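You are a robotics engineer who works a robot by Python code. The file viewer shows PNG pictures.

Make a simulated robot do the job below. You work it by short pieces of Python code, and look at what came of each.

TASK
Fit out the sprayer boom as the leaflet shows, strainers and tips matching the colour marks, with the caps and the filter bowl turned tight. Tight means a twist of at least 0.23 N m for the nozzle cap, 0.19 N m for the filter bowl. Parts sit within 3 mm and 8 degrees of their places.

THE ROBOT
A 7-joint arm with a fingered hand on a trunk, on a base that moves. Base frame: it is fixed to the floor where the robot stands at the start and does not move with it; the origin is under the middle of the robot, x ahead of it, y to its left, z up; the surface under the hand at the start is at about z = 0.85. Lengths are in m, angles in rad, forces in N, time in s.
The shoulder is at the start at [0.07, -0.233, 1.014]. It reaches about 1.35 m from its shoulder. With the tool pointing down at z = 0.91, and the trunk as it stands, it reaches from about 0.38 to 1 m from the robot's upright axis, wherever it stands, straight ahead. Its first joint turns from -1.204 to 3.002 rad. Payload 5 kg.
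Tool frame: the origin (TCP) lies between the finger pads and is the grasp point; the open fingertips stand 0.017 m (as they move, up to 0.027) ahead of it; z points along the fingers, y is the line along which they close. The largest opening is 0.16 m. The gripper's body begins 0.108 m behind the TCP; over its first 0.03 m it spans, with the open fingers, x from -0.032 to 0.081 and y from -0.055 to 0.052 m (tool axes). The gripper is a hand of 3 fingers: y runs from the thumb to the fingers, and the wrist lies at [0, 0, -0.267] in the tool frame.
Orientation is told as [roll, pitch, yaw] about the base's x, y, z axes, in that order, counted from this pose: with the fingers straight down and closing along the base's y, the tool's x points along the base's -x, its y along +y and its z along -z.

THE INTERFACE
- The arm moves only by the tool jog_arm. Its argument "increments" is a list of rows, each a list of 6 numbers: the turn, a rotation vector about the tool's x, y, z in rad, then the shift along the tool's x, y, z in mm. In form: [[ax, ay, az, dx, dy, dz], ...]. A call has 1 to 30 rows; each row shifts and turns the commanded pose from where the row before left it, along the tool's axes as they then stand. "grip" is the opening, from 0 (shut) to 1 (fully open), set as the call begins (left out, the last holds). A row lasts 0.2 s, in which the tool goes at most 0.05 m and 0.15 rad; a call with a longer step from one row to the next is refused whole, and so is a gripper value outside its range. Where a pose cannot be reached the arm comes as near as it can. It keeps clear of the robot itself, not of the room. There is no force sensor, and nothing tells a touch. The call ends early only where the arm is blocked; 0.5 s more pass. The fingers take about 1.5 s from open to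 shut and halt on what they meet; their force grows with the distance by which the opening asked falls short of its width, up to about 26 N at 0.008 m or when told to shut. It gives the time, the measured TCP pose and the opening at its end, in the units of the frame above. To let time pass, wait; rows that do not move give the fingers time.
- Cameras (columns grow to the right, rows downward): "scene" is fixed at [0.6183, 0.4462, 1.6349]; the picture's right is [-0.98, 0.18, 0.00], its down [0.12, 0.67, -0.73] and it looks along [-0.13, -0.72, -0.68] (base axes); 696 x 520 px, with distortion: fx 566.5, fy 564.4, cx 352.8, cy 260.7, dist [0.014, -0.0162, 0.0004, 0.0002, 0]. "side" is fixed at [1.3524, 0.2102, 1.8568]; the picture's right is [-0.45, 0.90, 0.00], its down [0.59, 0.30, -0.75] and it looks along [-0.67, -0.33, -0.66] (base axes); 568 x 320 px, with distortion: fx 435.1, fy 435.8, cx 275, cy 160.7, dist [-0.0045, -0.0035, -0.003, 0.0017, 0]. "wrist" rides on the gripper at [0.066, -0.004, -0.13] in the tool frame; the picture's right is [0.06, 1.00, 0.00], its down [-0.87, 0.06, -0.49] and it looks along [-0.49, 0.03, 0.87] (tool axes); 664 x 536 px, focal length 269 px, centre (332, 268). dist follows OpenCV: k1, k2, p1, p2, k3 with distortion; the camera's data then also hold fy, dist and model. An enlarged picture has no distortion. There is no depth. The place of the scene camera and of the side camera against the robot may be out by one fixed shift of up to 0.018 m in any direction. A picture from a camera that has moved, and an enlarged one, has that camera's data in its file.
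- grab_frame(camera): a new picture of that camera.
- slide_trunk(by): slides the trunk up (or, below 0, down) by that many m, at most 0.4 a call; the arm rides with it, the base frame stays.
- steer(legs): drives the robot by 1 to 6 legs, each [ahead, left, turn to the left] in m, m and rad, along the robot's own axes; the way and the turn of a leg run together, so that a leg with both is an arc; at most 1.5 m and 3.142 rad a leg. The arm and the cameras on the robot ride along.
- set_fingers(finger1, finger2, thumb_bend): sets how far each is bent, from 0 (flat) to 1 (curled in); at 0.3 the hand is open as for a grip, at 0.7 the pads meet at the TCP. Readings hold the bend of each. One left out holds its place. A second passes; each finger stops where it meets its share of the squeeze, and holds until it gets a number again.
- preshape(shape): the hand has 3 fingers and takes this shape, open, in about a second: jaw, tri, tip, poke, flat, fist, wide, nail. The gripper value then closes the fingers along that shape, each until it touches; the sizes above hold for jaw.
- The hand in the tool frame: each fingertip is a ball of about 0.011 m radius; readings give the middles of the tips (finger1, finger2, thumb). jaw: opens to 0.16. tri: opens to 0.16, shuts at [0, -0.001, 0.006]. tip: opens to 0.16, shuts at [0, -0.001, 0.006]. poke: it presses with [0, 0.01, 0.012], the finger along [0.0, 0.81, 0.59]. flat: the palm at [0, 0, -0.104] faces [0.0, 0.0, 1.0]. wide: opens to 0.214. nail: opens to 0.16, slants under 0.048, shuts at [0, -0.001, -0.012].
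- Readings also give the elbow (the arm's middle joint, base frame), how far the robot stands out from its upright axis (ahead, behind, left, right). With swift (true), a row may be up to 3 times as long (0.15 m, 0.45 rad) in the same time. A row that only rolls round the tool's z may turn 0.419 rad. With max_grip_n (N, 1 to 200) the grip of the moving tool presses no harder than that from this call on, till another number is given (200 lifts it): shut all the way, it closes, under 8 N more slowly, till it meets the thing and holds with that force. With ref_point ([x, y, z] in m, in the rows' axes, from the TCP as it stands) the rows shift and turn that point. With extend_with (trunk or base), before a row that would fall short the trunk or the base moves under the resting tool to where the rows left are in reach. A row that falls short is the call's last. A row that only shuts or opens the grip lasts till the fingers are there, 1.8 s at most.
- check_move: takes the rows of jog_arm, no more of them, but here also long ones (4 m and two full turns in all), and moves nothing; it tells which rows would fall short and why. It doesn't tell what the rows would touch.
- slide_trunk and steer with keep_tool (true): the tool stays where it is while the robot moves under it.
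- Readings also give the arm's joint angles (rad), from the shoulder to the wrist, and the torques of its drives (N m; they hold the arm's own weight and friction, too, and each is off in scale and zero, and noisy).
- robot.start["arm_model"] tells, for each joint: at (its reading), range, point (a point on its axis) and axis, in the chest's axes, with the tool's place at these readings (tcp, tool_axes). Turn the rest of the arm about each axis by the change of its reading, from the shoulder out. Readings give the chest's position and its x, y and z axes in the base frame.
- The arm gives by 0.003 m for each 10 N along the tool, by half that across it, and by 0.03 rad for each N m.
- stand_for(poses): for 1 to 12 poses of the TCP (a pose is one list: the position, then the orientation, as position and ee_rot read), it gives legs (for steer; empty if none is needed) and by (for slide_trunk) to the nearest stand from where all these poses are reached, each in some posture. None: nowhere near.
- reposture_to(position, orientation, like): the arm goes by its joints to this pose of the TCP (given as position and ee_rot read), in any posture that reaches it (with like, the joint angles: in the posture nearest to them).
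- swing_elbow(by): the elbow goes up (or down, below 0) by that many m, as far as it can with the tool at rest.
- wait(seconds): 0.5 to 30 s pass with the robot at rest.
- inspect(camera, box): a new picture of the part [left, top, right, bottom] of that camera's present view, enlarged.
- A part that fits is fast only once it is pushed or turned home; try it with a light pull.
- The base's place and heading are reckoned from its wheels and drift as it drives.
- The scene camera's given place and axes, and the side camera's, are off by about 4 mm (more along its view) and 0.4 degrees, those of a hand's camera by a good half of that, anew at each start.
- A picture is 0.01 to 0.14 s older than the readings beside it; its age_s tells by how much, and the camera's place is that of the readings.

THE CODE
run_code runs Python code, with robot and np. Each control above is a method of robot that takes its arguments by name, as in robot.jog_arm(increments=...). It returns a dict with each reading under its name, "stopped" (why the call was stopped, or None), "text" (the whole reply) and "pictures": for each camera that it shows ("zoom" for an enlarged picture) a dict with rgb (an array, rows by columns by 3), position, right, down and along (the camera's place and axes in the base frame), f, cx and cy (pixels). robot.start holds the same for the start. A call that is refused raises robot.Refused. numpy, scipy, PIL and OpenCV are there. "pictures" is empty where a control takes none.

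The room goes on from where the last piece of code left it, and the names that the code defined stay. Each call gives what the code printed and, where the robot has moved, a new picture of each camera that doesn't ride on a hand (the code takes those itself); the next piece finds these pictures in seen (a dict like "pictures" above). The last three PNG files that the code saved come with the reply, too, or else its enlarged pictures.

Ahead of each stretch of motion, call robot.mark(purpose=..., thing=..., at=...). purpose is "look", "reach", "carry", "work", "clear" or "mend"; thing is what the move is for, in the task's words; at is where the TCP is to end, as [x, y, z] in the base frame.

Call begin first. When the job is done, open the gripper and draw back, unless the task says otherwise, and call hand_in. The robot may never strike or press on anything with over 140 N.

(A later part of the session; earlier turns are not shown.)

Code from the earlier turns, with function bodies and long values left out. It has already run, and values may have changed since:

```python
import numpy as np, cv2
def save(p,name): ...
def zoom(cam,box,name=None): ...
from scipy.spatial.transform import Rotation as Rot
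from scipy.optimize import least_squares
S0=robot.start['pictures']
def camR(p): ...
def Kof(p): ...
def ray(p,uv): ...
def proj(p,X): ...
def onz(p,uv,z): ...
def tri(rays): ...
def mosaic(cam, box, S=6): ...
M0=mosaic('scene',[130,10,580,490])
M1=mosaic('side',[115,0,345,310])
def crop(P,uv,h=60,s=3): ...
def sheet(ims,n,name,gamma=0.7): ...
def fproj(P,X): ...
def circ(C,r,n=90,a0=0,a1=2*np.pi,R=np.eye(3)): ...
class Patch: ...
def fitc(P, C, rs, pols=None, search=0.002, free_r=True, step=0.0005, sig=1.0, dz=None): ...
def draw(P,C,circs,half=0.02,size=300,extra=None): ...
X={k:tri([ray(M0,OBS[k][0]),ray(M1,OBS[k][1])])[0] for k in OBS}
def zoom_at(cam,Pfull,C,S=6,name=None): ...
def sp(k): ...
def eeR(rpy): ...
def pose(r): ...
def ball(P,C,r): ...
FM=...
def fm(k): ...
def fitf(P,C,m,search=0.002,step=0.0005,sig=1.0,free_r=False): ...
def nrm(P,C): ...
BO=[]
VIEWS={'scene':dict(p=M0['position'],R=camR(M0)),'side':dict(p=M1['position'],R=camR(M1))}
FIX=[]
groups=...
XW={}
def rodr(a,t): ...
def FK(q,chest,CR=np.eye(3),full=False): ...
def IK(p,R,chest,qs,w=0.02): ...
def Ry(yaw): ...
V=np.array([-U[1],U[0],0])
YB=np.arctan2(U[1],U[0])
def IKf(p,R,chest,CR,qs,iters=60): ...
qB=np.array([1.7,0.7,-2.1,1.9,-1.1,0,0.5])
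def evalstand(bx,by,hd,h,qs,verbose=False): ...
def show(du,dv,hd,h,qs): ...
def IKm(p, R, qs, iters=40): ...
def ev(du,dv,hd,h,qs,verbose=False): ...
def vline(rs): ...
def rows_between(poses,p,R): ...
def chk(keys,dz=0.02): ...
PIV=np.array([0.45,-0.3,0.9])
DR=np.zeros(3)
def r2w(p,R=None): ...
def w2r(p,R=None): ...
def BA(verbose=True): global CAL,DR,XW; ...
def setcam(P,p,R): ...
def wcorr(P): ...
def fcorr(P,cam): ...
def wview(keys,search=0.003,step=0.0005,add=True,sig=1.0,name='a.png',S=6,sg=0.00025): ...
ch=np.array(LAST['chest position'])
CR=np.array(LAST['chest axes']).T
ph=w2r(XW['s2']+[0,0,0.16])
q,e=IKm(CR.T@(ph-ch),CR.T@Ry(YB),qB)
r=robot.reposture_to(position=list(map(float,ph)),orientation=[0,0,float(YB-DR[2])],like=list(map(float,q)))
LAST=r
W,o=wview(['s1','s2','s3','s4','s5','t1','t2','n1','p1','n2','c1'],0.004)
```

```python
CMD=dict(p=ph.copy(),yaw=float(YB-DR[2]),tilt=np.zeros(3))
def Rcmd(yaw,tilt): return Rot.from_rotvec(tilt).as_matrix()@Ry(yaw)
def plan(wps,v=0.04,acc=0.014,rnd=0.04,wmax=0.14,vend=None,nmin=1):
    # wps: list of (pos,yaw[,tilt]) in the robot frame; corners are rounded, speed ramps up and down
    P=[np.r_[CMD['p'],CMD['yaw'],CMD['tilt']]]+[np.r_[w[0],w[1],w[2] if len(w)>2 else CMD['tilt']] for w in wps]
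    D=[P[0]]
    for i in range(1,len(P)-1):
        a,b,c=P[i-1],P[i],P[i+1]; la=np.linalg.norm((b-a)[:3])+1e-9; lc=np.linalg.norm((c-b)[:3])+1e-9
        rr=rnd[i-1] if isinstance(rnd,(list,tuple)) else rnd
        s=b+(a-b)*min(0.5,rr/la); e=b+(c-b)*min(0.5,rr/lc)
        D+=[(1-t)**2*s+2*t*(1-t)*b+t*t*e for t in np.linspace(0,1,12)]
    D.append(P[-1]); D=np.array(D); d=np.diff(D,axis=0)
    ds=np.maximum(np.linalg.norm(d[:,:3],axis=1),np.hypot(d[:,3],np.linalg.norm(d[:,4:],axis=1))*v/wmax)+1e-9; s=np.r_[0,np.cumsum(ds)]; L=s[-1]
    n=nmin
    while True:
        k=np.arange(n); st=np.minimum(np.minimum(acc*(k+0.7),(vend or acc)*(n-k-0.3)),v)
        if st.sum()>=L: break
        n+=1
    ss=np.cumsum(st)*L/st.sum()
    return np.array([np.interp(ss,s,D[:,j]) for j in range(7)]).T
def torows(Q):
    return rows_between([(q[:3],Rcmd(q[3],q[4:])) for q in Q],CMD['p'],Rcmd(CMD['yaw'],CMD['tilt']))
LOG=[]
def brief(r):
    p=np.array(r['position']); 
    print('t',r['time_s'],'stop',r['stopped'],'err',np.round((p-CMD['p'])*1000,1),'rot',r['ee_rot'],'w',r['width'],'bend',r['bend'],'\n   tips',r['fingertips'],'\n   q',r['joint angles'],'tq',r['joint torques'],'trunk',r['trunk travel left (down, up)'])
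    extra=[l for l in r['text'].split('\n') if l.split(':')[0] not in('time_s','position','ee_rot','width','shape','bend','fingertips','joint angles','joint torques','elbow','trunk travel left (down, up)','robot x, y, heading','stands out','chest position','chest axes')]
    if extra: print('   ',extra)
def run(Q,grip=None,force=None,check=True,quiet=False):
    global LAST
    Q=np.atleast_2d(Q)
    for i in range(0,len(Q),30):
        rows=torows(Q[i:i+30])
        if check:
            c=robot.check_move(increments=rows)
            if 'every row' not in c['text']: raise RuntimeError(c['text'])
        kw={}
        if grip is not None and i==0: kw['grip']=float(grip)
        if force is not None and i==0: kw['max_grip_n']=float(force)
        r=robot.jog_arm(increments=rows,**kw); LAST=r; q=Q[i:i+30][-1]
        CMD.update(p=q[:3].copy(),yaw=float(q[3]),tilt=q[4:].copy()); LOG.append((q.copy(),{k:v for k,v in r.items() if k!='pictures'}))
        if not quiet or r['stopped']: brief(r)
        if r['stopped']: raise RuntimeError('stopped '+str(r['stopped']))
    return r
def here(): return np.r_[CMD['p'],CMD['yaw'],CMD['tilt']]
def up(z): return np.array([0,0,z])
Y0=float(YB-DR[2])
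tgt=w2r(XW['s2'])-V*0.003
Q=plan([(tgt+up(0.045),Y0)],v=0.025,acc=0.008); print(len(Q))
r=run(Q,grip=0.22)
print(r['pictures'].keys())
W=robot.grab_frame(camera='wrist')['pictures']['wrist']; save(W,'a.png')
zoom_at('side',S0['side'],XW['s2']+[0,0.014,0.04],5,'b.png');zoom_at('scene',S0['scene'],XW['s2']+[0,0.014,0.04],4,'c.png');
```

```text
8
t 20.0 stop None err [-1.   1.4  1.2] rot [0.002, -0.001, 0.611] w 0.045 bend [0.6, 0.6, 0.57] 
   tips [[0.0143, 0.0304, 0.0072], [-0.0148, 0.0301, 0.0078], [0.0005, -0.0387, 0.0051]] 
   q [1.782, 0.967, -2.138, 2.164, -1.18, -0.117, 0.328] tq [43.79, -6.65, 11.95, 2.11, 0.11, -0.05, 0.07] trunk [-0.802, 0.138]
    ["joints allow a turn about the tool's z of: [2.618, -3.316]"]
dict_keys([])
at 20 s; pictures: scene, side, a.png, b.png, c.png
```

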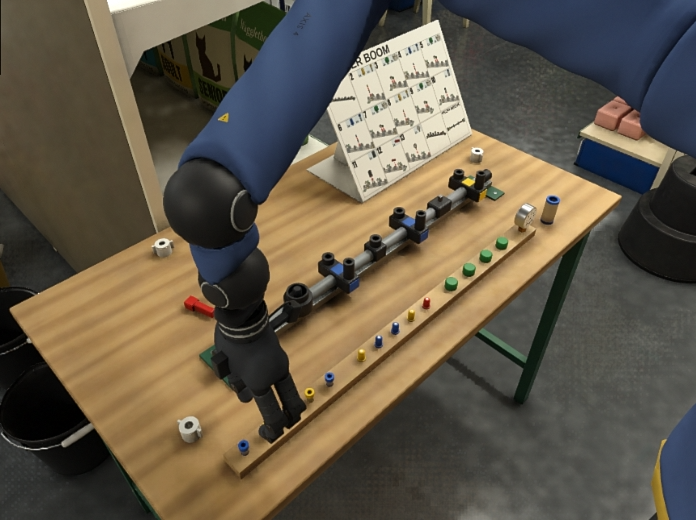

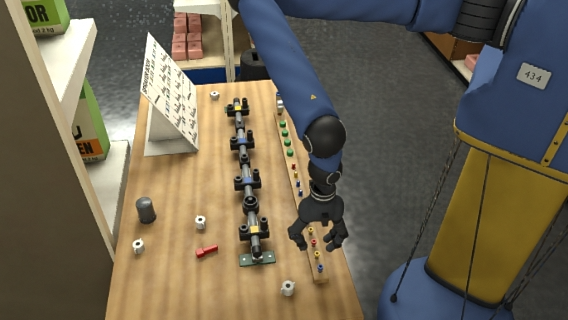

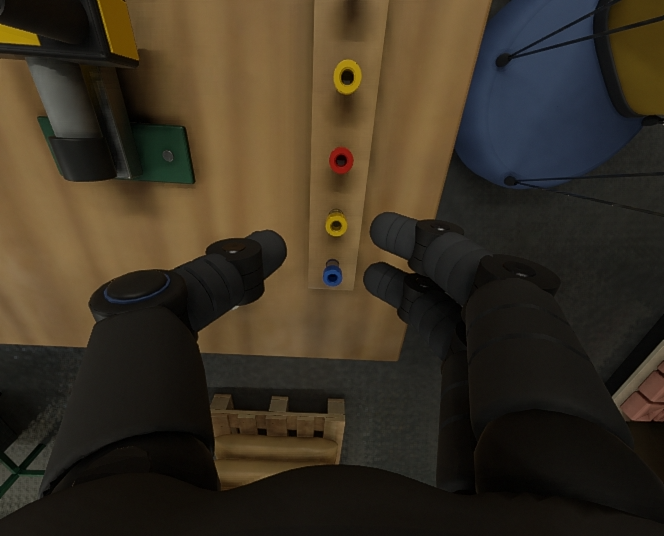

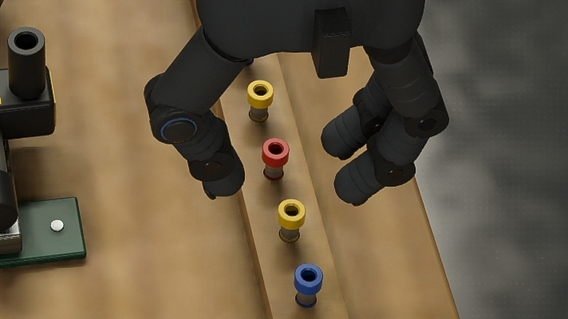

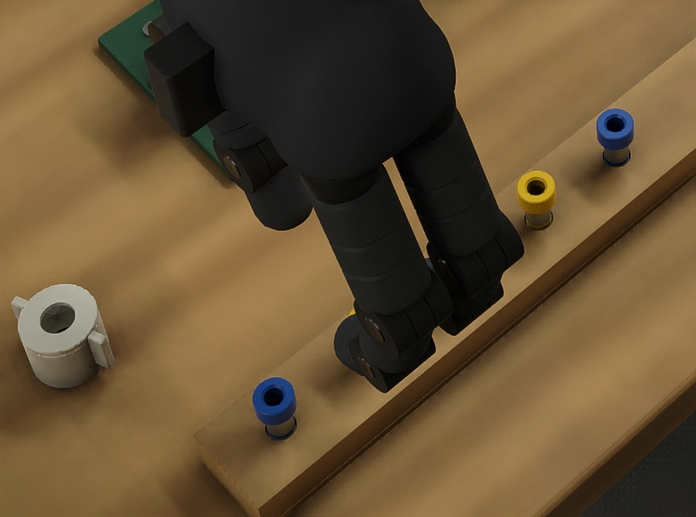

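```python
W,o=wview(['s1','s2','s3','s4'],0.003)
BA()
for n,V_ in VIEWS.items():
    if 'tool' in V_:
        p,R=V_['tool']; print(n,R.T@(V_['p']-p),(V_['R']@R).ravel())
Z=zoom('wrist',[225,180,445,320],'b.png')
ZT=Z
```

```text
s1 [0.72 0.25 0.  ] 3.06
s2 [0.65 0.17 0.  ] 3.18
s3 [ 0.59 -0.05  0.  ] 2.8
s4 [ 0.55 -0.11  0.  ] 2.97
cost 9.0 254 shift [  1.2051 -13.8715   2.7726] hand [-0.9157 -0.6275 -0.533  -0.0901  1.6447 -0.5453] drift [-0.2277  3.2778 -1.7616]
w0 [-0.1895 -0.4192  0.2485 -1.4825  0.1981 -0.84  ]
w1 [ 0.1697  0.0638 -0.0341  0.6368 -1.433  -0.4224]
w2 [ 0.008  -0.0851  0.008  -1.0001 -0.0955  0.6891]
w3 [-0.178   0.0235 -0.1764 -0.1023  0.6391 -0.6946]
w0 [ 0.065  -0.0014 -0.1302] [ 0.061   0.9982  0.001  -0.8691  0.0536 -0.4917 -0.491   0.0292  0.8708]
w1 [ 0.0656 -0.0046 -0.1316] [ 0.0621  0.9981  0.0019 -0.8693  0.0551 -0.4913 -0.4903  0.0288  0.871 ]
w2 [ 0.0649 -0.0048 -0.1312] [ 0.0618  0.9981  0.0004 -0.8688  0.054  -0.4924 -0.4915  0.0301  0.8704]
w3 [ 0.0641 -0.0045 -0.129 ] [ 0.061   0.9981  0.0015 -0.8699  0.054  -0.4902 -0.4893  0.0286  0.8715]
at 20 s; pictures: a.png, b.png
```

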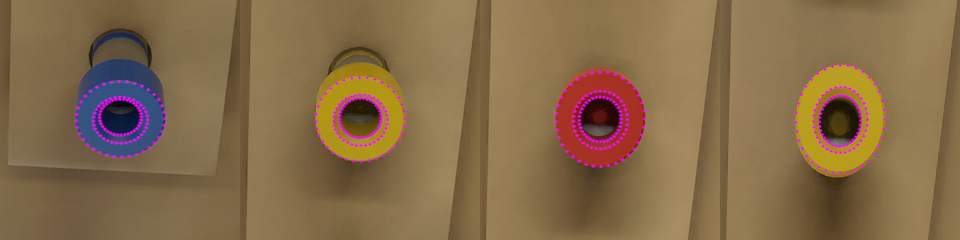

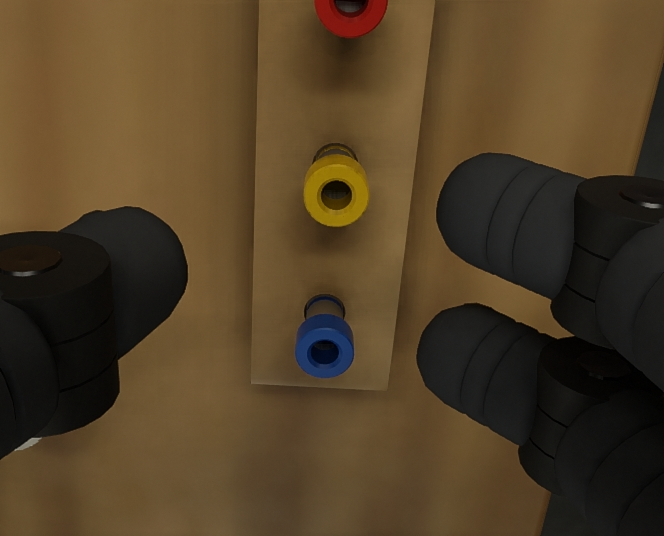

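```python
C0=np.array([0.0655,-0.0041,-0.1303])
RCT=np.mean([V_['R']@V_['tool'][1] for V_ in VIEWS.values() if 'tool' in V_],axis=0); u_,_,v_=np.linalg.svd(RCT); RCT=u_@v_
def tool_of(W):  # tool pose (robot frame) from the raw hand-camera pose
    R=camR(W).T@RCT; return W['position']-R@C0,R
def toolw(W): return r2w(*tool_of(W))
pt,Rt=toolw(W); print('tool',pt,'cmd',r2w(CMD['p']),'tilt',Rt[:,2], 's2 in tool',Rt.T@(XW['s2']-pt))
Z=wcorr(ZT)
for uv,x in (((497,208),0.015),((470,356),-0.015),((128,267),0.0)):
    o,v=ray(Z,uv); o=Rt.T@(o-pt); v=Rt.T@v; print(o+v*(x-o[0])/v[0], 'at z=.007',o+v*(0.007-o[2])/v[2])
A0=fcorr(M0,'scene');A1=fcorr(M1,'side')
def scan(P,C,rs,dzs,a0,a1):
    pa=Patch(P,C,max(rs)+max(np.abs(dzs))+0.004); v=P['position']-C; az=np.arctan2(v[1],v[0])
    S=np.array([[pa.score(C+[0,0,d],r,0,az+a0,az+a1) for r in rs] for d in dzs]); 
    from scipy.ndimage import maximum_filter
    I=np.argwhere((S==maximum_filter(S,5))); I=sorted(I,key=lambda i:-S[tuple(i)])[:5]
    return [(round(rs[j]*1000,1),round(dzs[i]*1000,1),round(S[i,j],2)) for i,j in I]
for k,rs,dz in (('s2',np.arange(.004,.0095,.0002),np.arange(-.026,0,.0002)),('t1',np.arange(.004,.009,.0002),np.arange(-.026,0,.0002)),('g1',np.arange(.009,.014,.0002),np.arange(-.022,0,.0002)),('c1',np.arange(.013,.019,.0002),np.arange(-.032,0,.0002)),('n1',np.arange(.009,.012,.0002),np.arange(-.045,0,.0002)),('p1',np.arange(.010,.014,.0002),np.arange(-.02,0,.0002))):
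    print(k,XW[k]); 
    for P in (A0,A1): print('   ',[tuple(map(float,a)) for a in scan(P,XW[k],rs,dz,-1.5,1.5)])
```

```text
tool [ 0.6685 -0.024   0.9376] cmd [ 0.6683 -0.0258  0.9378] tilt [-0.0012  0.0011 -1.    ] s2 in tool [0.0009 0.0016 0.0446]
[0.015  0.0286 0.0052] at z=.007 [0.0143 0.0291 0.007 ]
[-0.015   0.0281  0.0036] at z=.007 [-0.017   0.0289  0.007 ]
[ 0.     -0.0371  0.0039] at z=.007 [-0.0016 -0.0378  0.007 ]
s2 [ 0.6668 -0.0233  0.893 ]
    [(4.0, -0.2, 1.76), (5.8, -22.2, 1.23), (5.0, -23.6, 1.16), (7.4, -0.6, 1.09), (5.2, -21.6, 1.05)]
    [(4.0, -0.2, 2.24), (6.8, -1.2, 1.51), (5.8, -22.2, 1.25), (7.2, -8.0, 1.22), (4.8, -21.8, 0.84)]
t1 [ 0.5035 -0.1359  0.8918]
    [(7.2, -21.4, 1.19), (5.4, -19.4, 1.03), (7.0, -19.2, 0.99), (5.2, -21.8, 0.89), (4.0, -1.4, 0.85)]
    [(4.0, -0.2, 1.38), (6.0, -18.0, 1.17), (7.6, -21.0, 1.15), (7.2, -18.8, 0.91), (6.0, -1.4, 0.81)]
g1 [ 0.3055 -0.2728  0.8864]
    [(11.6, -16.6, 1.24), (10.0, -0.2, 1.14), (11.6, -0.2, 0.74), (12.4, -1.8, 0.61), (12.4, -2.8, 0.55)]
    [(11.8, -16.4, 1.46), (10.2, -0.4, 1.37), (13.2, -22.0, 0.85), (12.4, -9.0, 0.78), (9.0, -12.0, 0.47)]
c1 [ 0.7825 -0.0551  0.8767]
    [(14.8, -0.2, 1.22), (14.8, -25.4, 1.02), (13.4, -4.4, 0.8), (15.0, -3.2, 0.79), (13.4, -5.8, 0.76)]
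    [(14.6, -0.2, 1.3), (14.6, -25.8, 1.19), (18.8, -18.2, 0.92), (14.0, -5.2, 0.73), (14.2, -4.6, 0.73)]
n1 [ 0.6612 -0.1876  0.941 ]
    [(10.6, -0.2, 1.1), (12.0, -45.0, 0.83), (10.4, -37.8, 0.78), (11.6, -41.4, 0.64), (12.0, -40.6, 0.64)]
    [(9.6, -1.4, 1.54), (10.4, -37.8, 0.95), (9.6, -41.8, 0.93), (11.2, -39.8, 0.87), (12.0, -42.4, 0.77)]
p1 [ 0.6931 -0.2338  0.9169]
    [(12.2, -0.2, 1.1), (13.4, -20.0, 0.8), (11.8, -14.0, 0.76), (13.2, -12.4, 0.63), (11.2, -19.0, 0.46)]
    [(11.0, -1.4, 1.41), (10.6, -20.0, 0.87), (11.4, -15.2, 0.85), (11.8, -14.6, 0.85), (12.2, -13.0, 0.84)]
at 20 s; pictures: none, as the robot has not moved
```

```python
def axes(yaw): R=Ry(yaw); return R[:,0],R[:,1]
def cmd_for(Wraw,goal_w):
    # command (robot frame) that brings the tool, as the hand camera places it, to goal_w (table frame)
    pt,_=tool_of(Wraw); return CMD['p']+(w2r(goal_w)-pt)
ex,ey=axes(YB)
g=XW['s2']+up(0.0025)+ex*0.0007-ey*0.0025
c=cmd_for(W,g); print(c-CMD['p'])
run(plan([(c,Y0)],v=0.016,acc=0.008))
run(here(),grip=0,force=15)
W=robot.grab_frame(camera='wrist')['pictures']['wrist']; pt,Rt=toolw(W); print(pt-g,Rt[:,2])
ZT=zoom('wrist',[270,205,400,310],'a.png')
zoom_at('side',S0['side'],XW['s2']+[0,0.014,0.0],6,'b.png');zoom_at('scene',S0['scene'],XW['s2']+[0,0.014,0.0],6,'c.png');
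```

```text
[-0.0009 -0.0017 -0.0421]
t 21.5 stop None err [-0.3  0.7 -0.2] rot [0.002, 0.0, 0.611] w 0.0352 bend [0.62, 0.62, 0.61] 
   tips [[0.0152, 0.0281, 0.0067], [-0.0152, 0.0279, 0.0059], [-0.0001, -0.0294, 0.0053]] 
   q [1.71, 0.958, -2.147, 2.126, -1.134, -0.171, 0.295] tq [44.21, -2.15, 10.7, 2.61, 0.23, 0.1, 0.1] trunk [-0.802, 0.138]
    ["joints allow a turn about the tool's z of: [2.618, -3.316]"]
t 23.6 stop None err [-0.2  0.7 -0.1] rot [0.0, -0.001, 0.611] w 0.0026 bend [0.71, 0.71, 0.69] 
   tips [[0.0156, 0.0069, 0.0039], [-0.0156, 0.0075, 0.0046], [0.0002, -0.0109, 0.0029]] 
   q [1.71, 0.958, -2.147, 2.126, -1.133, -0.173, 0.295] tq [44.04, -3.37, 11.75, 2.38, 0.03, -0.03, 0.13] trunk [-0.802, 0.138]
    ["joints allow a turn about the tool's z of: [2.618, -3.316]"]
[ 0.0002 -0.0001 -0.0005] [-0.0005  0.0035 -1.    ]
at 24 s; pictures: scene, side, a.png, b.png, c.png
```

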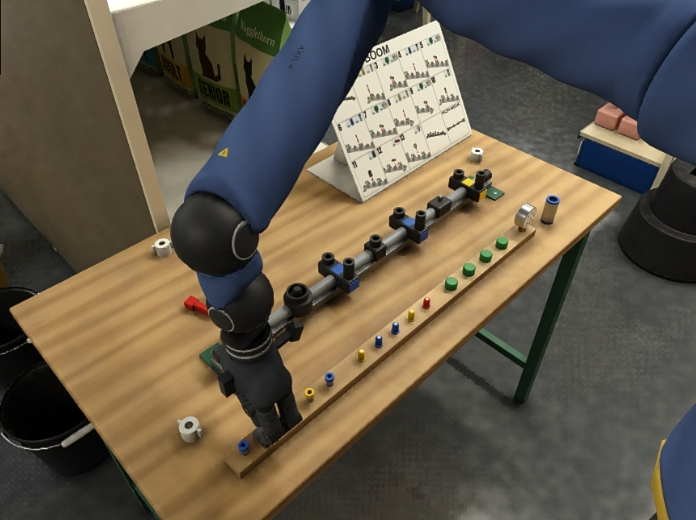

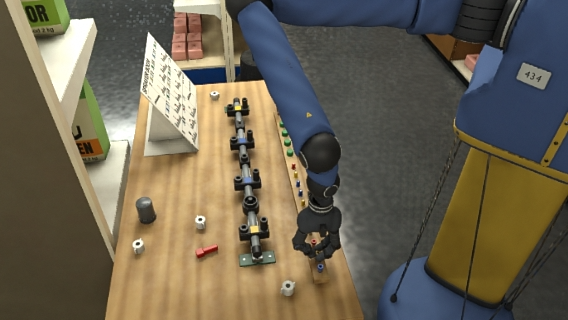

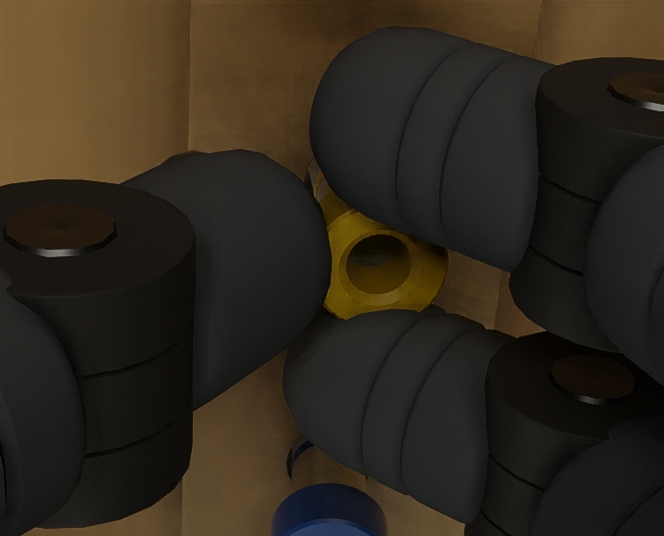

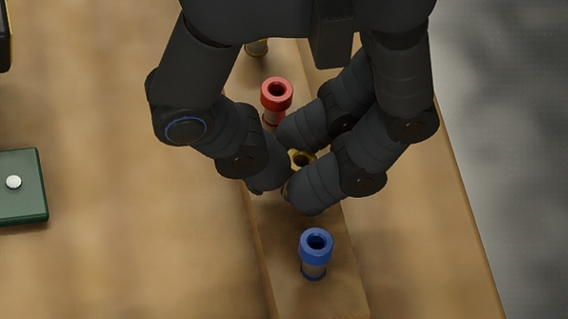

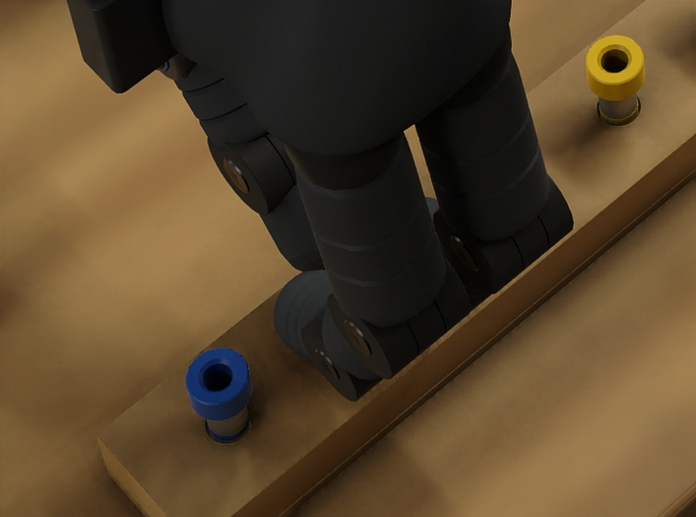

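```python
Z=wcorr(ZT); Zs=fcorr(zoom_at('side',S0['side'],XW['s2']+[0,0.014,0.0],6),'side')
P,e=tri([ray(Z,(378,263)),ray(Zs,(302,158))]); print(P-XW['s2'],e,'tool',Rt.T@(P-pt))
for z in (0.891,0.893,0.895): print(z,Rt.T@(onz(Z,(378,263),z)-XW['s2']))
ims=[draw(Z,XW['s2'],[(XW['s2'],.0075),(XW['s2']-up(.0224),.0058),(XW['s1']-up(.0224),.0058)],0.03,650),draw(Zs,XW['s2'],[(XW['s2'],.0075),(XW['s1'],.0075),(XW['s3'],.0075)],0.04,650)]
sheet(ims,2,'a.png',0.6)
```

```text
[-0.0021  0.0018  0.0017] [0.00017819881785115766, 0.0001781988178510887] tool [0.0001 0.0053 0.0003]
0.891 [-0.0011  0.0028  0.002 ]
0.893 [-0.0001  0.0026  0.    ]
0.895 [ 0.0009  0.0024 -0.002 ]
at 24 s; pictures: a.png
```

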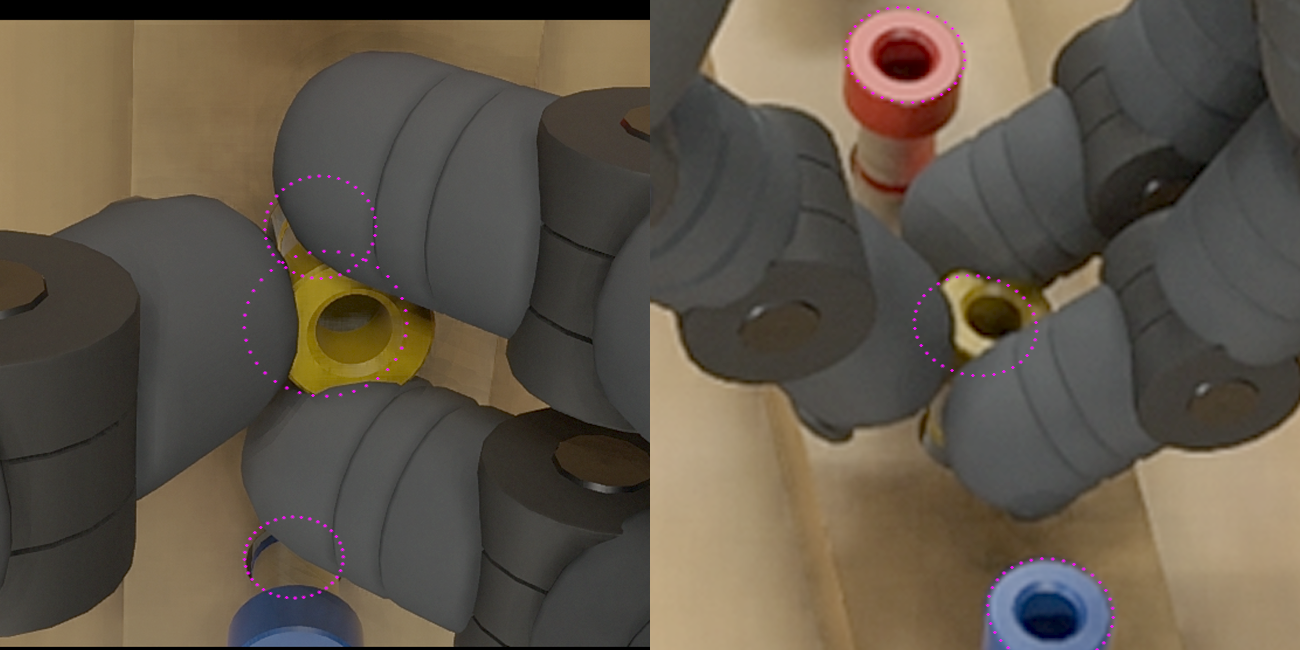

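```python
robot.mark(purpose='mend',thing='yellow strainer',at=list(map(float,CMD['p'])))
run(here(),grip=0.11)
g=XW['s2']+up(0.0013)+ex*0.0007-ey*0.0045
W=robot.grab_frame(camera='wrist')['pictures']['wrist']
ZA=zoom('wrist',[270,205,400,310],'a.png')
run(plan([(cmd_for(W,g),Y0)]))
run(here(),grip=0,force=4)
W=robot.grab_frame(camera='wrist')['pictures']['wrist']; pt,Rt=toolw(W); print(pt-g,Rt[:,2])
ZT=zoom('wrist',[270,205,400,310])
Z=wcorr(ZT); Zs=fcorr(zoom_at('side',S0['side'],XW['s2']+[0,0.014,0.0],6),'side')
ims=[draw(Z,XW['s2'],[(XW['s2'],.0075),(XW['s2']-up(.0224),.0058),(XW['s1']-up(.0224),.0058)],0.03,650),draw(Zs,XW['s2'],[(XW['s2'],.0075),(XW['s1'],.0075),(XW['s3'],.0075)],0.04,650)]
sheet(ims,2,'b.png',0.6)
```

```text
t 24.8 stop None err [-0.1  0.7 -0.1] rot [0.0, -0.001, 0.611] w 0.0183 bend [0.65, 0.65, 0.65] 
   tips [[0.0151, 0.0198, 0.0068], [-0.0148, 0.02, 0.0069], [-0.0004, -0.0217, 0.0057]] 
   q [1.71, 0.958, -2.147, 2.126, -1.133, -0.173, 0.295] tq [44.1, -3.39, 11.18, 2.64, 0.17, 0.12, 0.25] trunk [-0.802, 0.138]
    ["joints allow a turn about the tool's z of: [2.618, -3.316]"]
t 25.4 stop None err [-0.2  1.1 -0. ] rot [0.0, -0.001, 0.611] w 0.0179 bend [0.65, 0.65, 0.65] 
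   tips [[0.0153, 0.0187, 0.0059], [-0.0148, 0.02, 0.0069], [-0.0004, -0.0217, 0.0057]] 
   q [1.709, 0.96, -2.147, 2.122, -1.133, -0.171, 0.29] tq [44.19, -2.48, 11.65, 2.7, 0.28, -0.06, 0.12] trunk [-0.802, 0.138]
    ["joints allow a turn about the tool's z of: [2.618, -3.316]"]
t 26.5 stop None err [-0.3  1.2 -0. ] rot [0.0, -0.001, 0.611] w 0.0033 bend [0.7, 0.7, 0.69] 
   tips [[0.0152, 0.0107, 0.0056], [-0.0146, 0.0115, 0.0068], [0.0001, -0.0133, 0.0039]] 
   q [1.709, 0.96, -2.147, 2.122, -1.133, -0.171, 0.29] tq [44.28, -3.76, 11.11, 3.02, 0.16, -0.06, 0.21] trunk [-0.802, 0.138]
    ["joints allow a turn about the tool's z of: [2.618, -3.316]"]
[-0.0006 -0.0008  0.0001] [-0.0007  0.002  -1.    ]
at 26 s; pictures: scene, side, a.png, b.png
```

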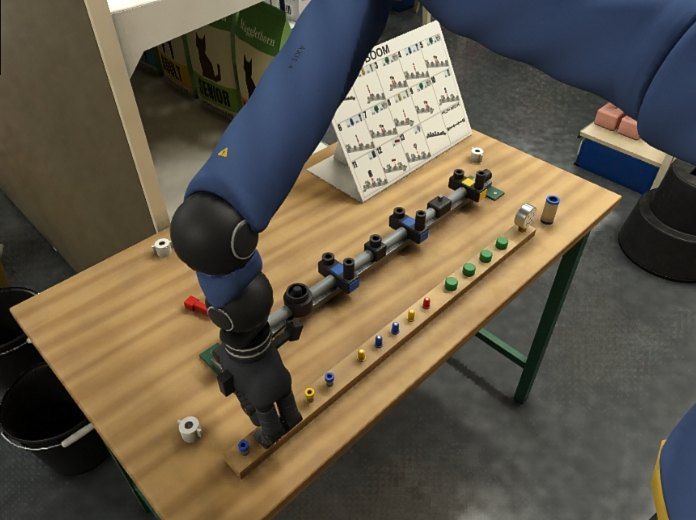

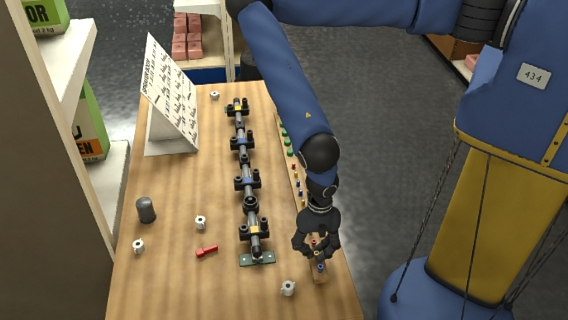

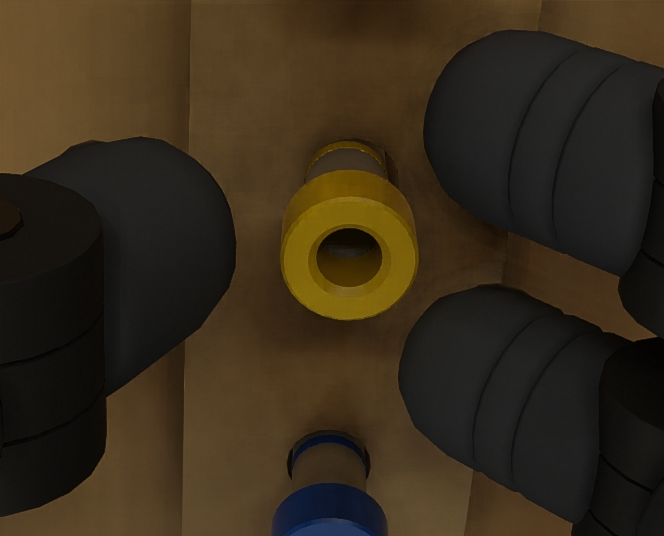

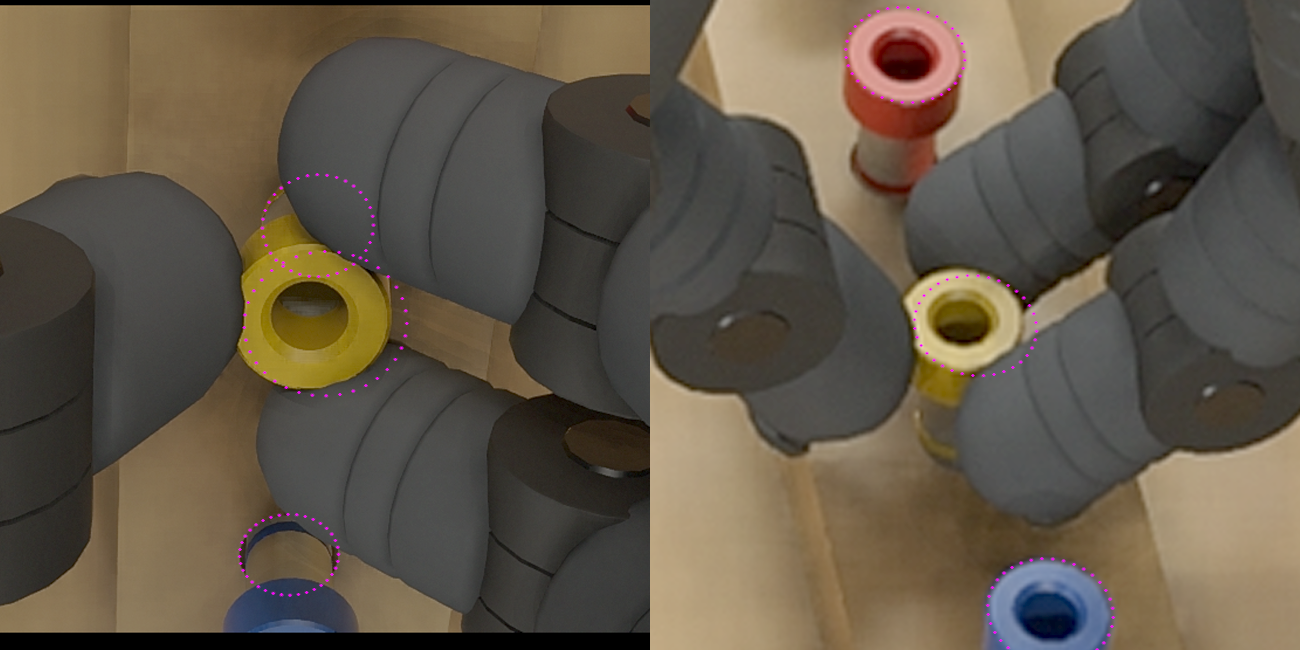

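```python
C,_,_=fitf(Z,XW['s2'],FM['s'],0.003); HO=Rt.T@(C-pt); print('head in tool',HO)
robot.mark(purpose='carry',thing='yellow strainer',at=list(map(float,w2r(XW['n1']+up(0.011)))))
hov=w2r(XW['n1']+up(0.058)-Ry(YB)@HO)
Q=plan([(CMD['p']+up(0.115),Y0),(hov+up(0.012),Y0),(hov,Y0)],v=0.035,acc=0.009,rnd=[0.06,0.02]); print(len(Q))
run(Q)
W=robot.grab_frame(camera='wrist')['pictures']['wrist']; pt,Rt=toolw(W); print(pt,Rt[:,2])
ZT=zoom('wrist',[275,185,400,300],'a.png')
Zs=fcorr(zoom_at('side',S0['side'],XW['n1']+[0,0.014,0.025],6,'b.png'),'side');Zc=fcorr(zoom_at('scene',S0['scene'],XW['n1']+[0,0.014,0.025],6,'c.png'),'scene')
```

```text
head in tool [-0.0012  0.0033  0.0015]
12
t 29.3 stop None err [ 1.1 -0.6 -0.1] rot [0.002, -0.001, 0.611] w 0.002 bend [0.7, 0.7, 0.69] 
   tips [[0.0145, 0.0102, 0.0063], [-0.0151, 0.0102, 0.0058], [0.0001, -0.0133, 0.0039]] 
   q [1.939, 1.206, -2.152, 2.019, -1.306, 0.01, -0.035] tq [37.79, -16.44, 12.68, 0.12, -0.03, -0.04, 0.24] trunk [-0.802, 0.138]
    ["joints allow a turn about the tool's z of: [2.967, -2.967]"]
[ 0.6624 -0.1918  0.9994] [-0.0021  0.0012 -1.    ]
at 29 s; pictures: scene, side, a.png, b.png, c.png
```

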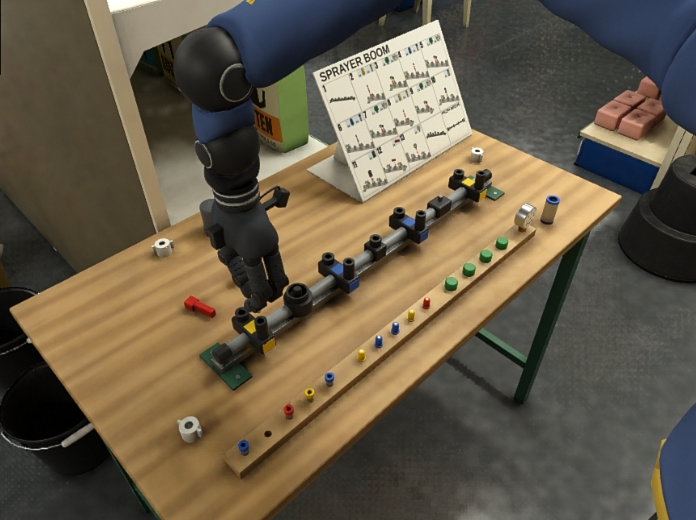

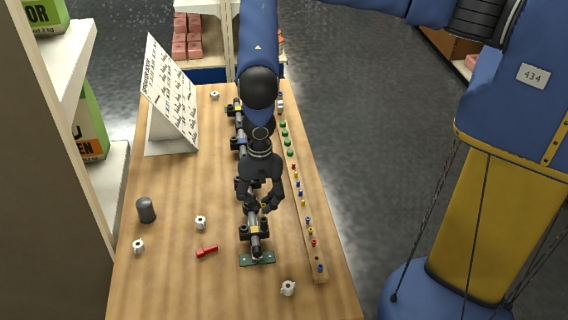

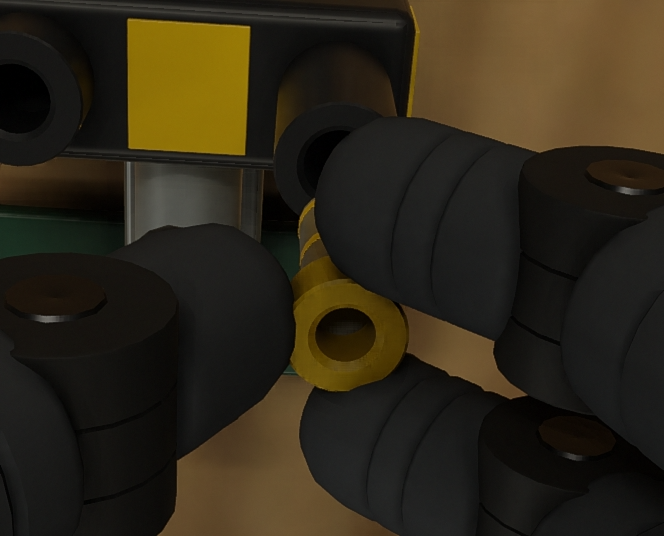

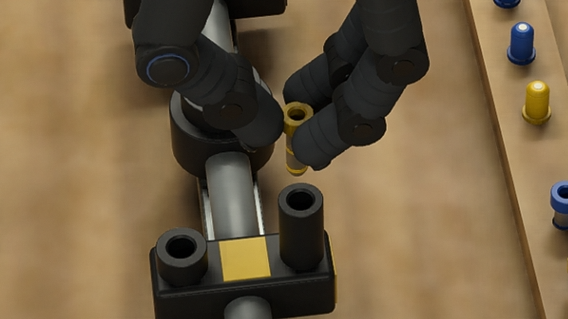

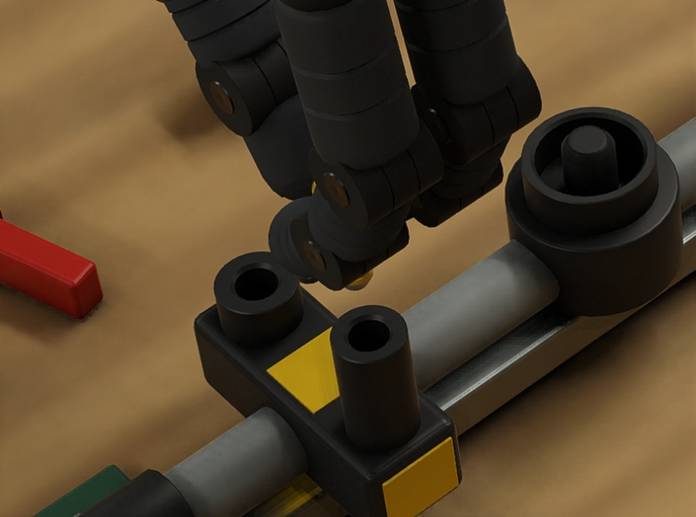

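```python
Z=wcorr(ZT)
C,_,_=fitf(Z,pt+Rt@HO,FM['s'],0.002); print('head',Rt.T@(C-pt), 'rel n1',Ry(YB).T@(C-XW['n1']))
C2,_,_=fitf(Zs,C,FM['s'],0.002); Ct,e=tri([ray(Z,fproj(Z,C)[0]),ray(Zs,fproj(Zs,C2)[0])]); print('tri',Rt.T@(Ct-pt),e)
cs=[(Ct,.0075),(Ct-up(.022),.005),(Ct-up(.036),.005),(XW['n1'],.0104),(XW['p1'],.012)]
sheet([draw(P,Ct-up(.028),cs,0.036,620) for P in (Z,Zs,Zc)]+[draw(P,Ct-up(.028),[],0.036,620) for P in (Z,Zs,Zc)],3,'a.png',0.55)
```

```text
head [-0.0011  0.0033  0.0015] rel n1 [ 0.0003 -0.0009 -0.057 ]
tri [-0.0009  0.0035  0.001 ] [0.00015764227408792477, 0.0001576422740879079]
at 29 s; pictures: a.png
```

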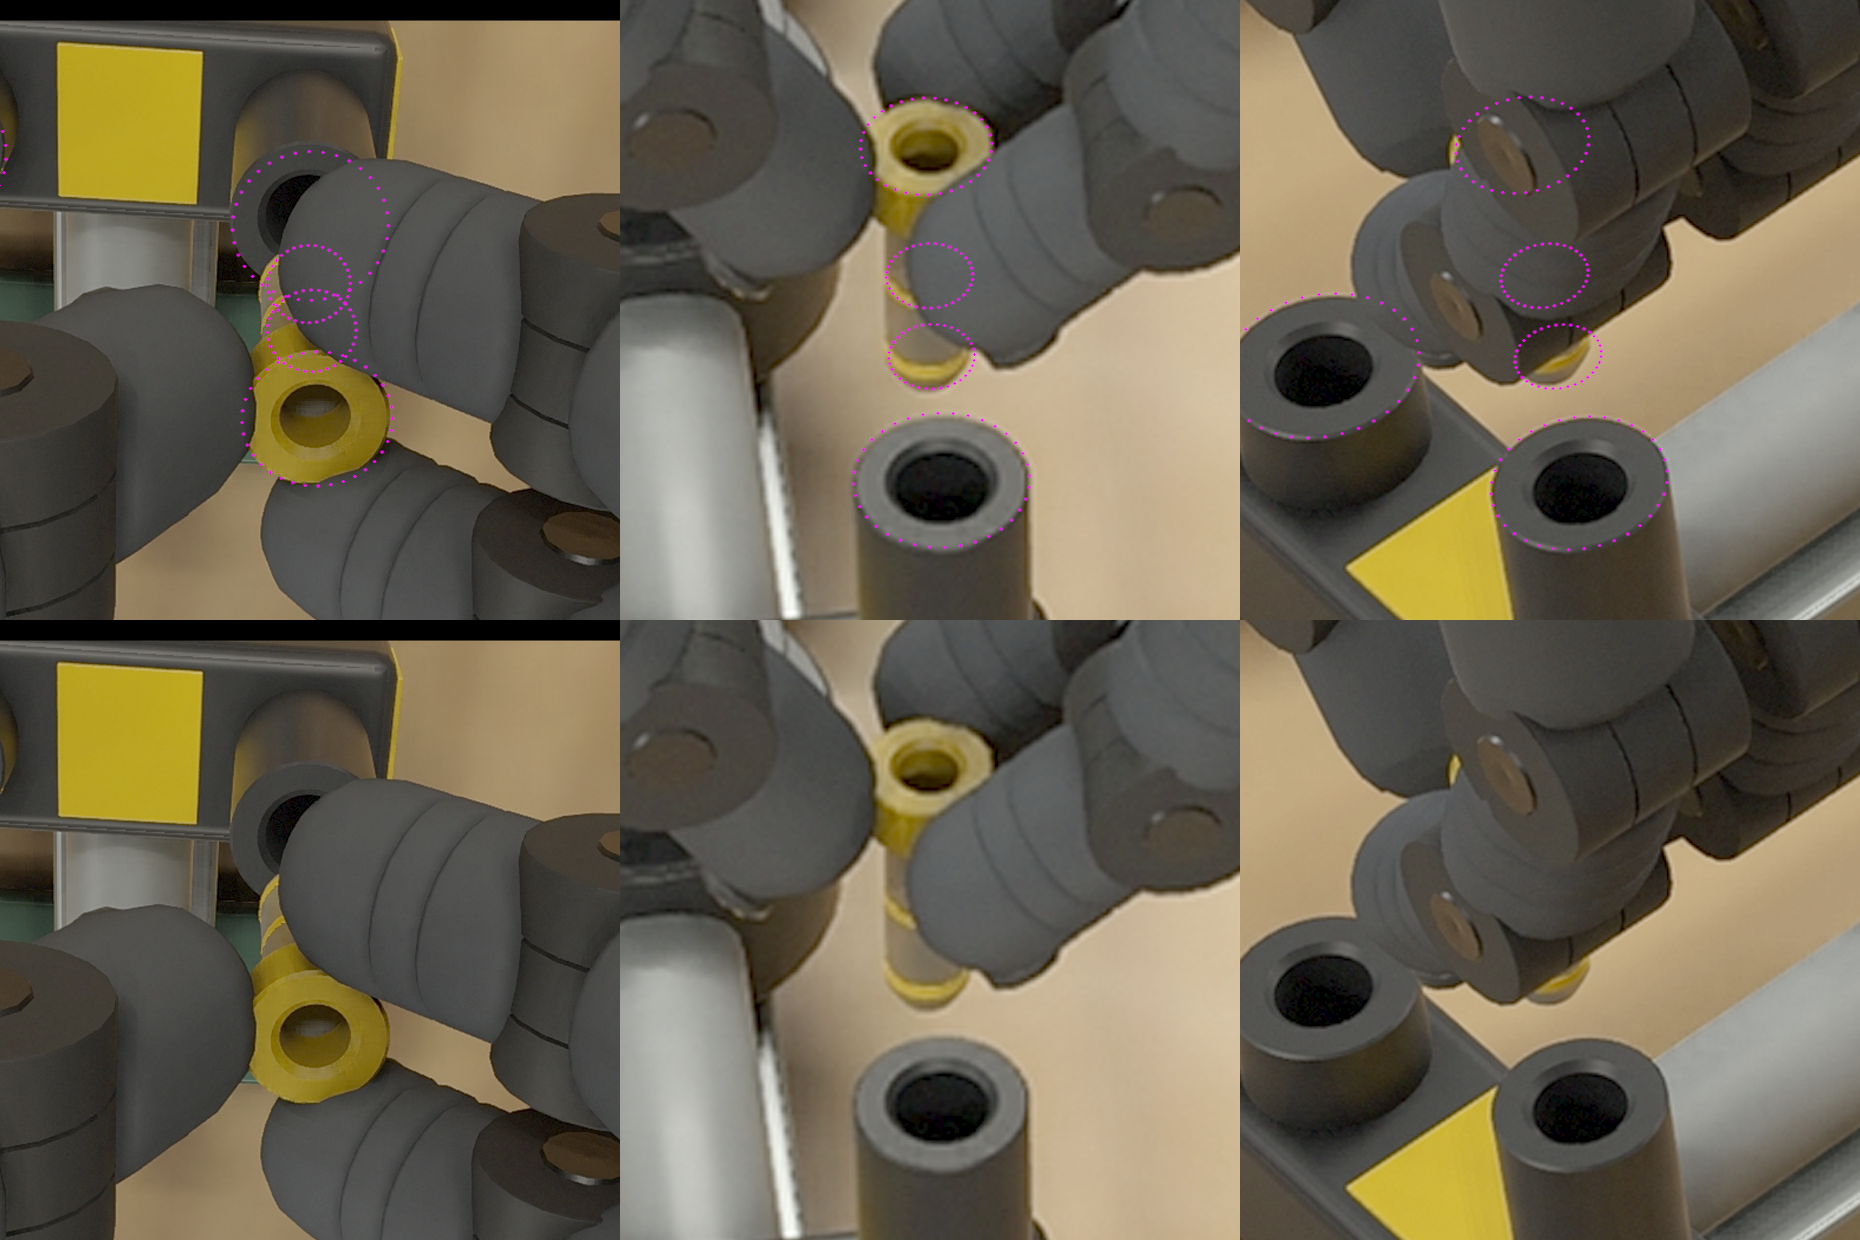

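```python
bot=Ct+[0.0012,0,0]; d=XW['n1']-bot; print(d)
c=CMD['p']+[d[0],d[1],0]; zf=CMD['p'][2]+(0.9555-Ct[2])
Q=plan([(c-up(0.010),Y0),(np.r_[c[:2],zf],Y0)],v=0.008,acc=0.005,rnd=0.004); print(len(Q))
run(Q)
W=robot.grab_frame(camera='wrist')['pictures']['wrist']; pt,Rt=toolw(W); print(pt,Rt[:,2])
def look3(C,cs=[],half=0.036,name='a.png',cams=('wrist','side','scene'),size=560,Wraw=None):
    global Z,Zs,Zc
    out=[]
    for cam in cams:
        if cam=='wrist':
            Wc=wcorr(Wraw or W); d=np.dot(C-Wc['position'],Wc['along']); Z=P=wcorr(zoom_at('wrist',Wc,C,float(np.clip(536/(2*half*269/d),1.2,6))))
        else:
            Pf=fcorr(S0[cam],cam); d=np.dot(C-Pf['position'],Pf['along']); P=fcorr(zoom_at(cam,Pf,C,float(np.clip(Pf['rgb'].shape[0]/(2*half*Pf['f']/d),1.2,6))),cam)
            if cam=='side': Zs=P
            else: Zc=P
        out.append(draw(P,C,cs,half,size))
    sheet(out,len(out),name,0.55)
look3(XW['n1']+up(0.008),[(XW['n1']+up(0.0145),.0075),(XW['n1'],.0104)])
```

```text
[-0.0012  0.0009 -0.0574]
7
t 31.0 stop None err [ 0.3 -0.2  0.2] rot [0.0, -0.001, 0.611] w 0.002 bend [0.7, 0.7, 0.69] 
   tips [[0.0145, 0.0102, 0.0063], [-0.0151, 0.0102, 0.0058], [0.0001, -0.0133, 0.0039]] 
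   q [1.866, 1.197, -2.159, 2.002, -1.244, -0.038, -0.045] tq [36.9, -12.29, 13.08, 0.2, 0.29, -0.03, 0.16] trunk [-0.802, 0.138]
    ["joints allow a turn about the tool's z of: [2.967, -2.967]"]
[ 0.6613 -0.1903  0.9571] [-0.0017  0.0013 -1.    ]
at 31 s; pictures: scene, side, a.png
```

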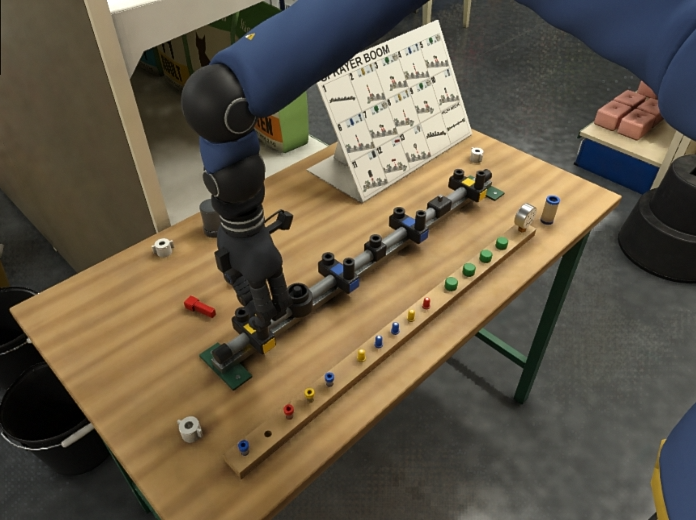

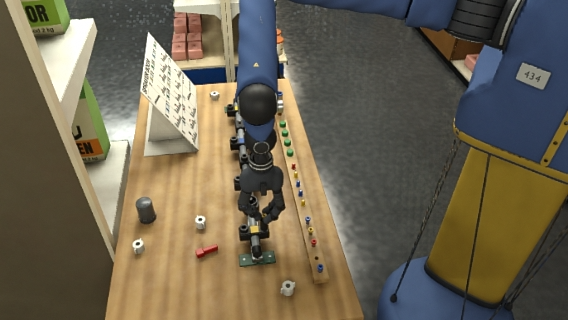

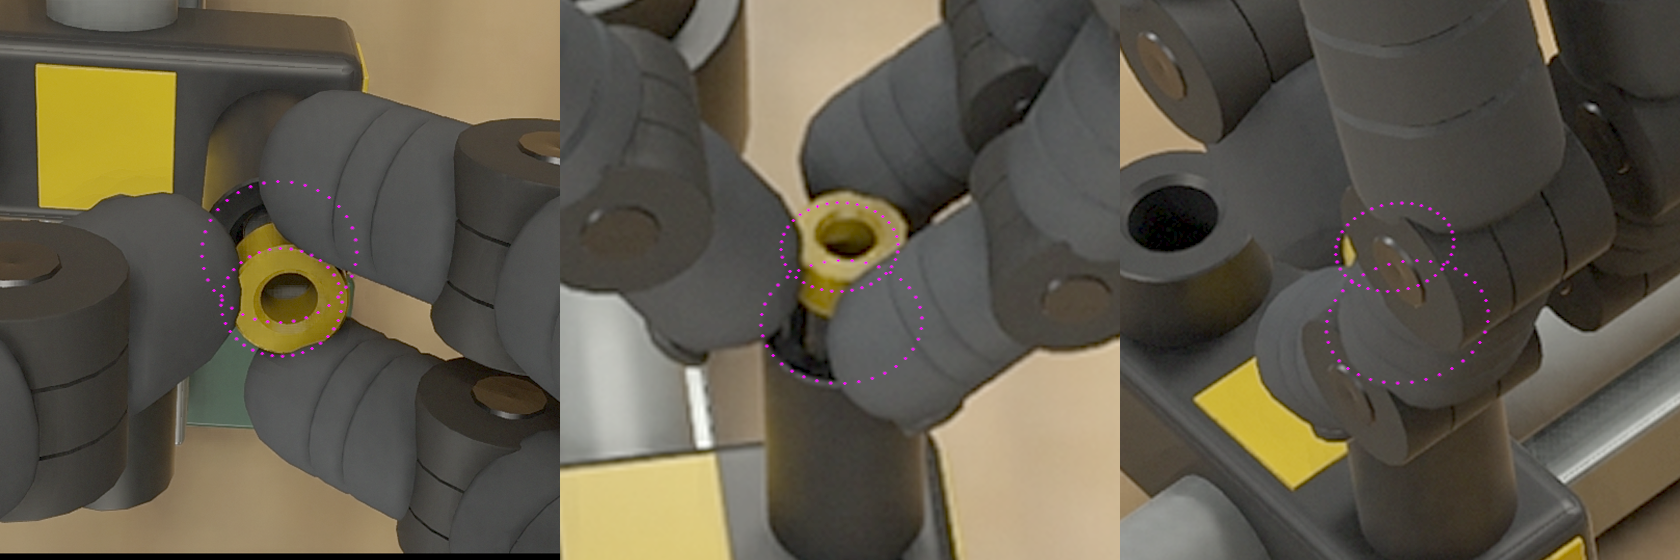

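```python
robot.mark(purpose='clear',thing='yellow strainer',at=list(map(float,CMD['p']+up(0.03))))
run(here(),grip=0.14)
W=robot.grab_frame(camera='wrist')['pictures']['wrist']; pt,Rt=toolw(W)
look3(XW['n1']+up(0.008),[(XW['n1']+up(0.0085),.0075),(XW['n1'],.0104)])
```

```text
t 31.9 stop None err [ 0.1 -0.3 -0.3] rot [0.0, -0.001, 0.611] w 0.0223 bend [0.64, 0.64, 0.65] 
   tips [[0.015, 0.0221, 0.0063], [-0.015, 0.0221, 0.0066], [-0.0006, -0.0221, 0.0051]] 
   q [1.864, 1.199, -2.159, 2.002, -1.243, -0.038, -0.045] tq [38.08, -14.4, 12.71, -0.13, 0.02, 0.17, 0.11] trunk [-0.802, 0.138]
    ["joints allow a turn about the tool's z of: [2.967, -2.967]"]
at 32 s; pictures: scene, side, a.png
```

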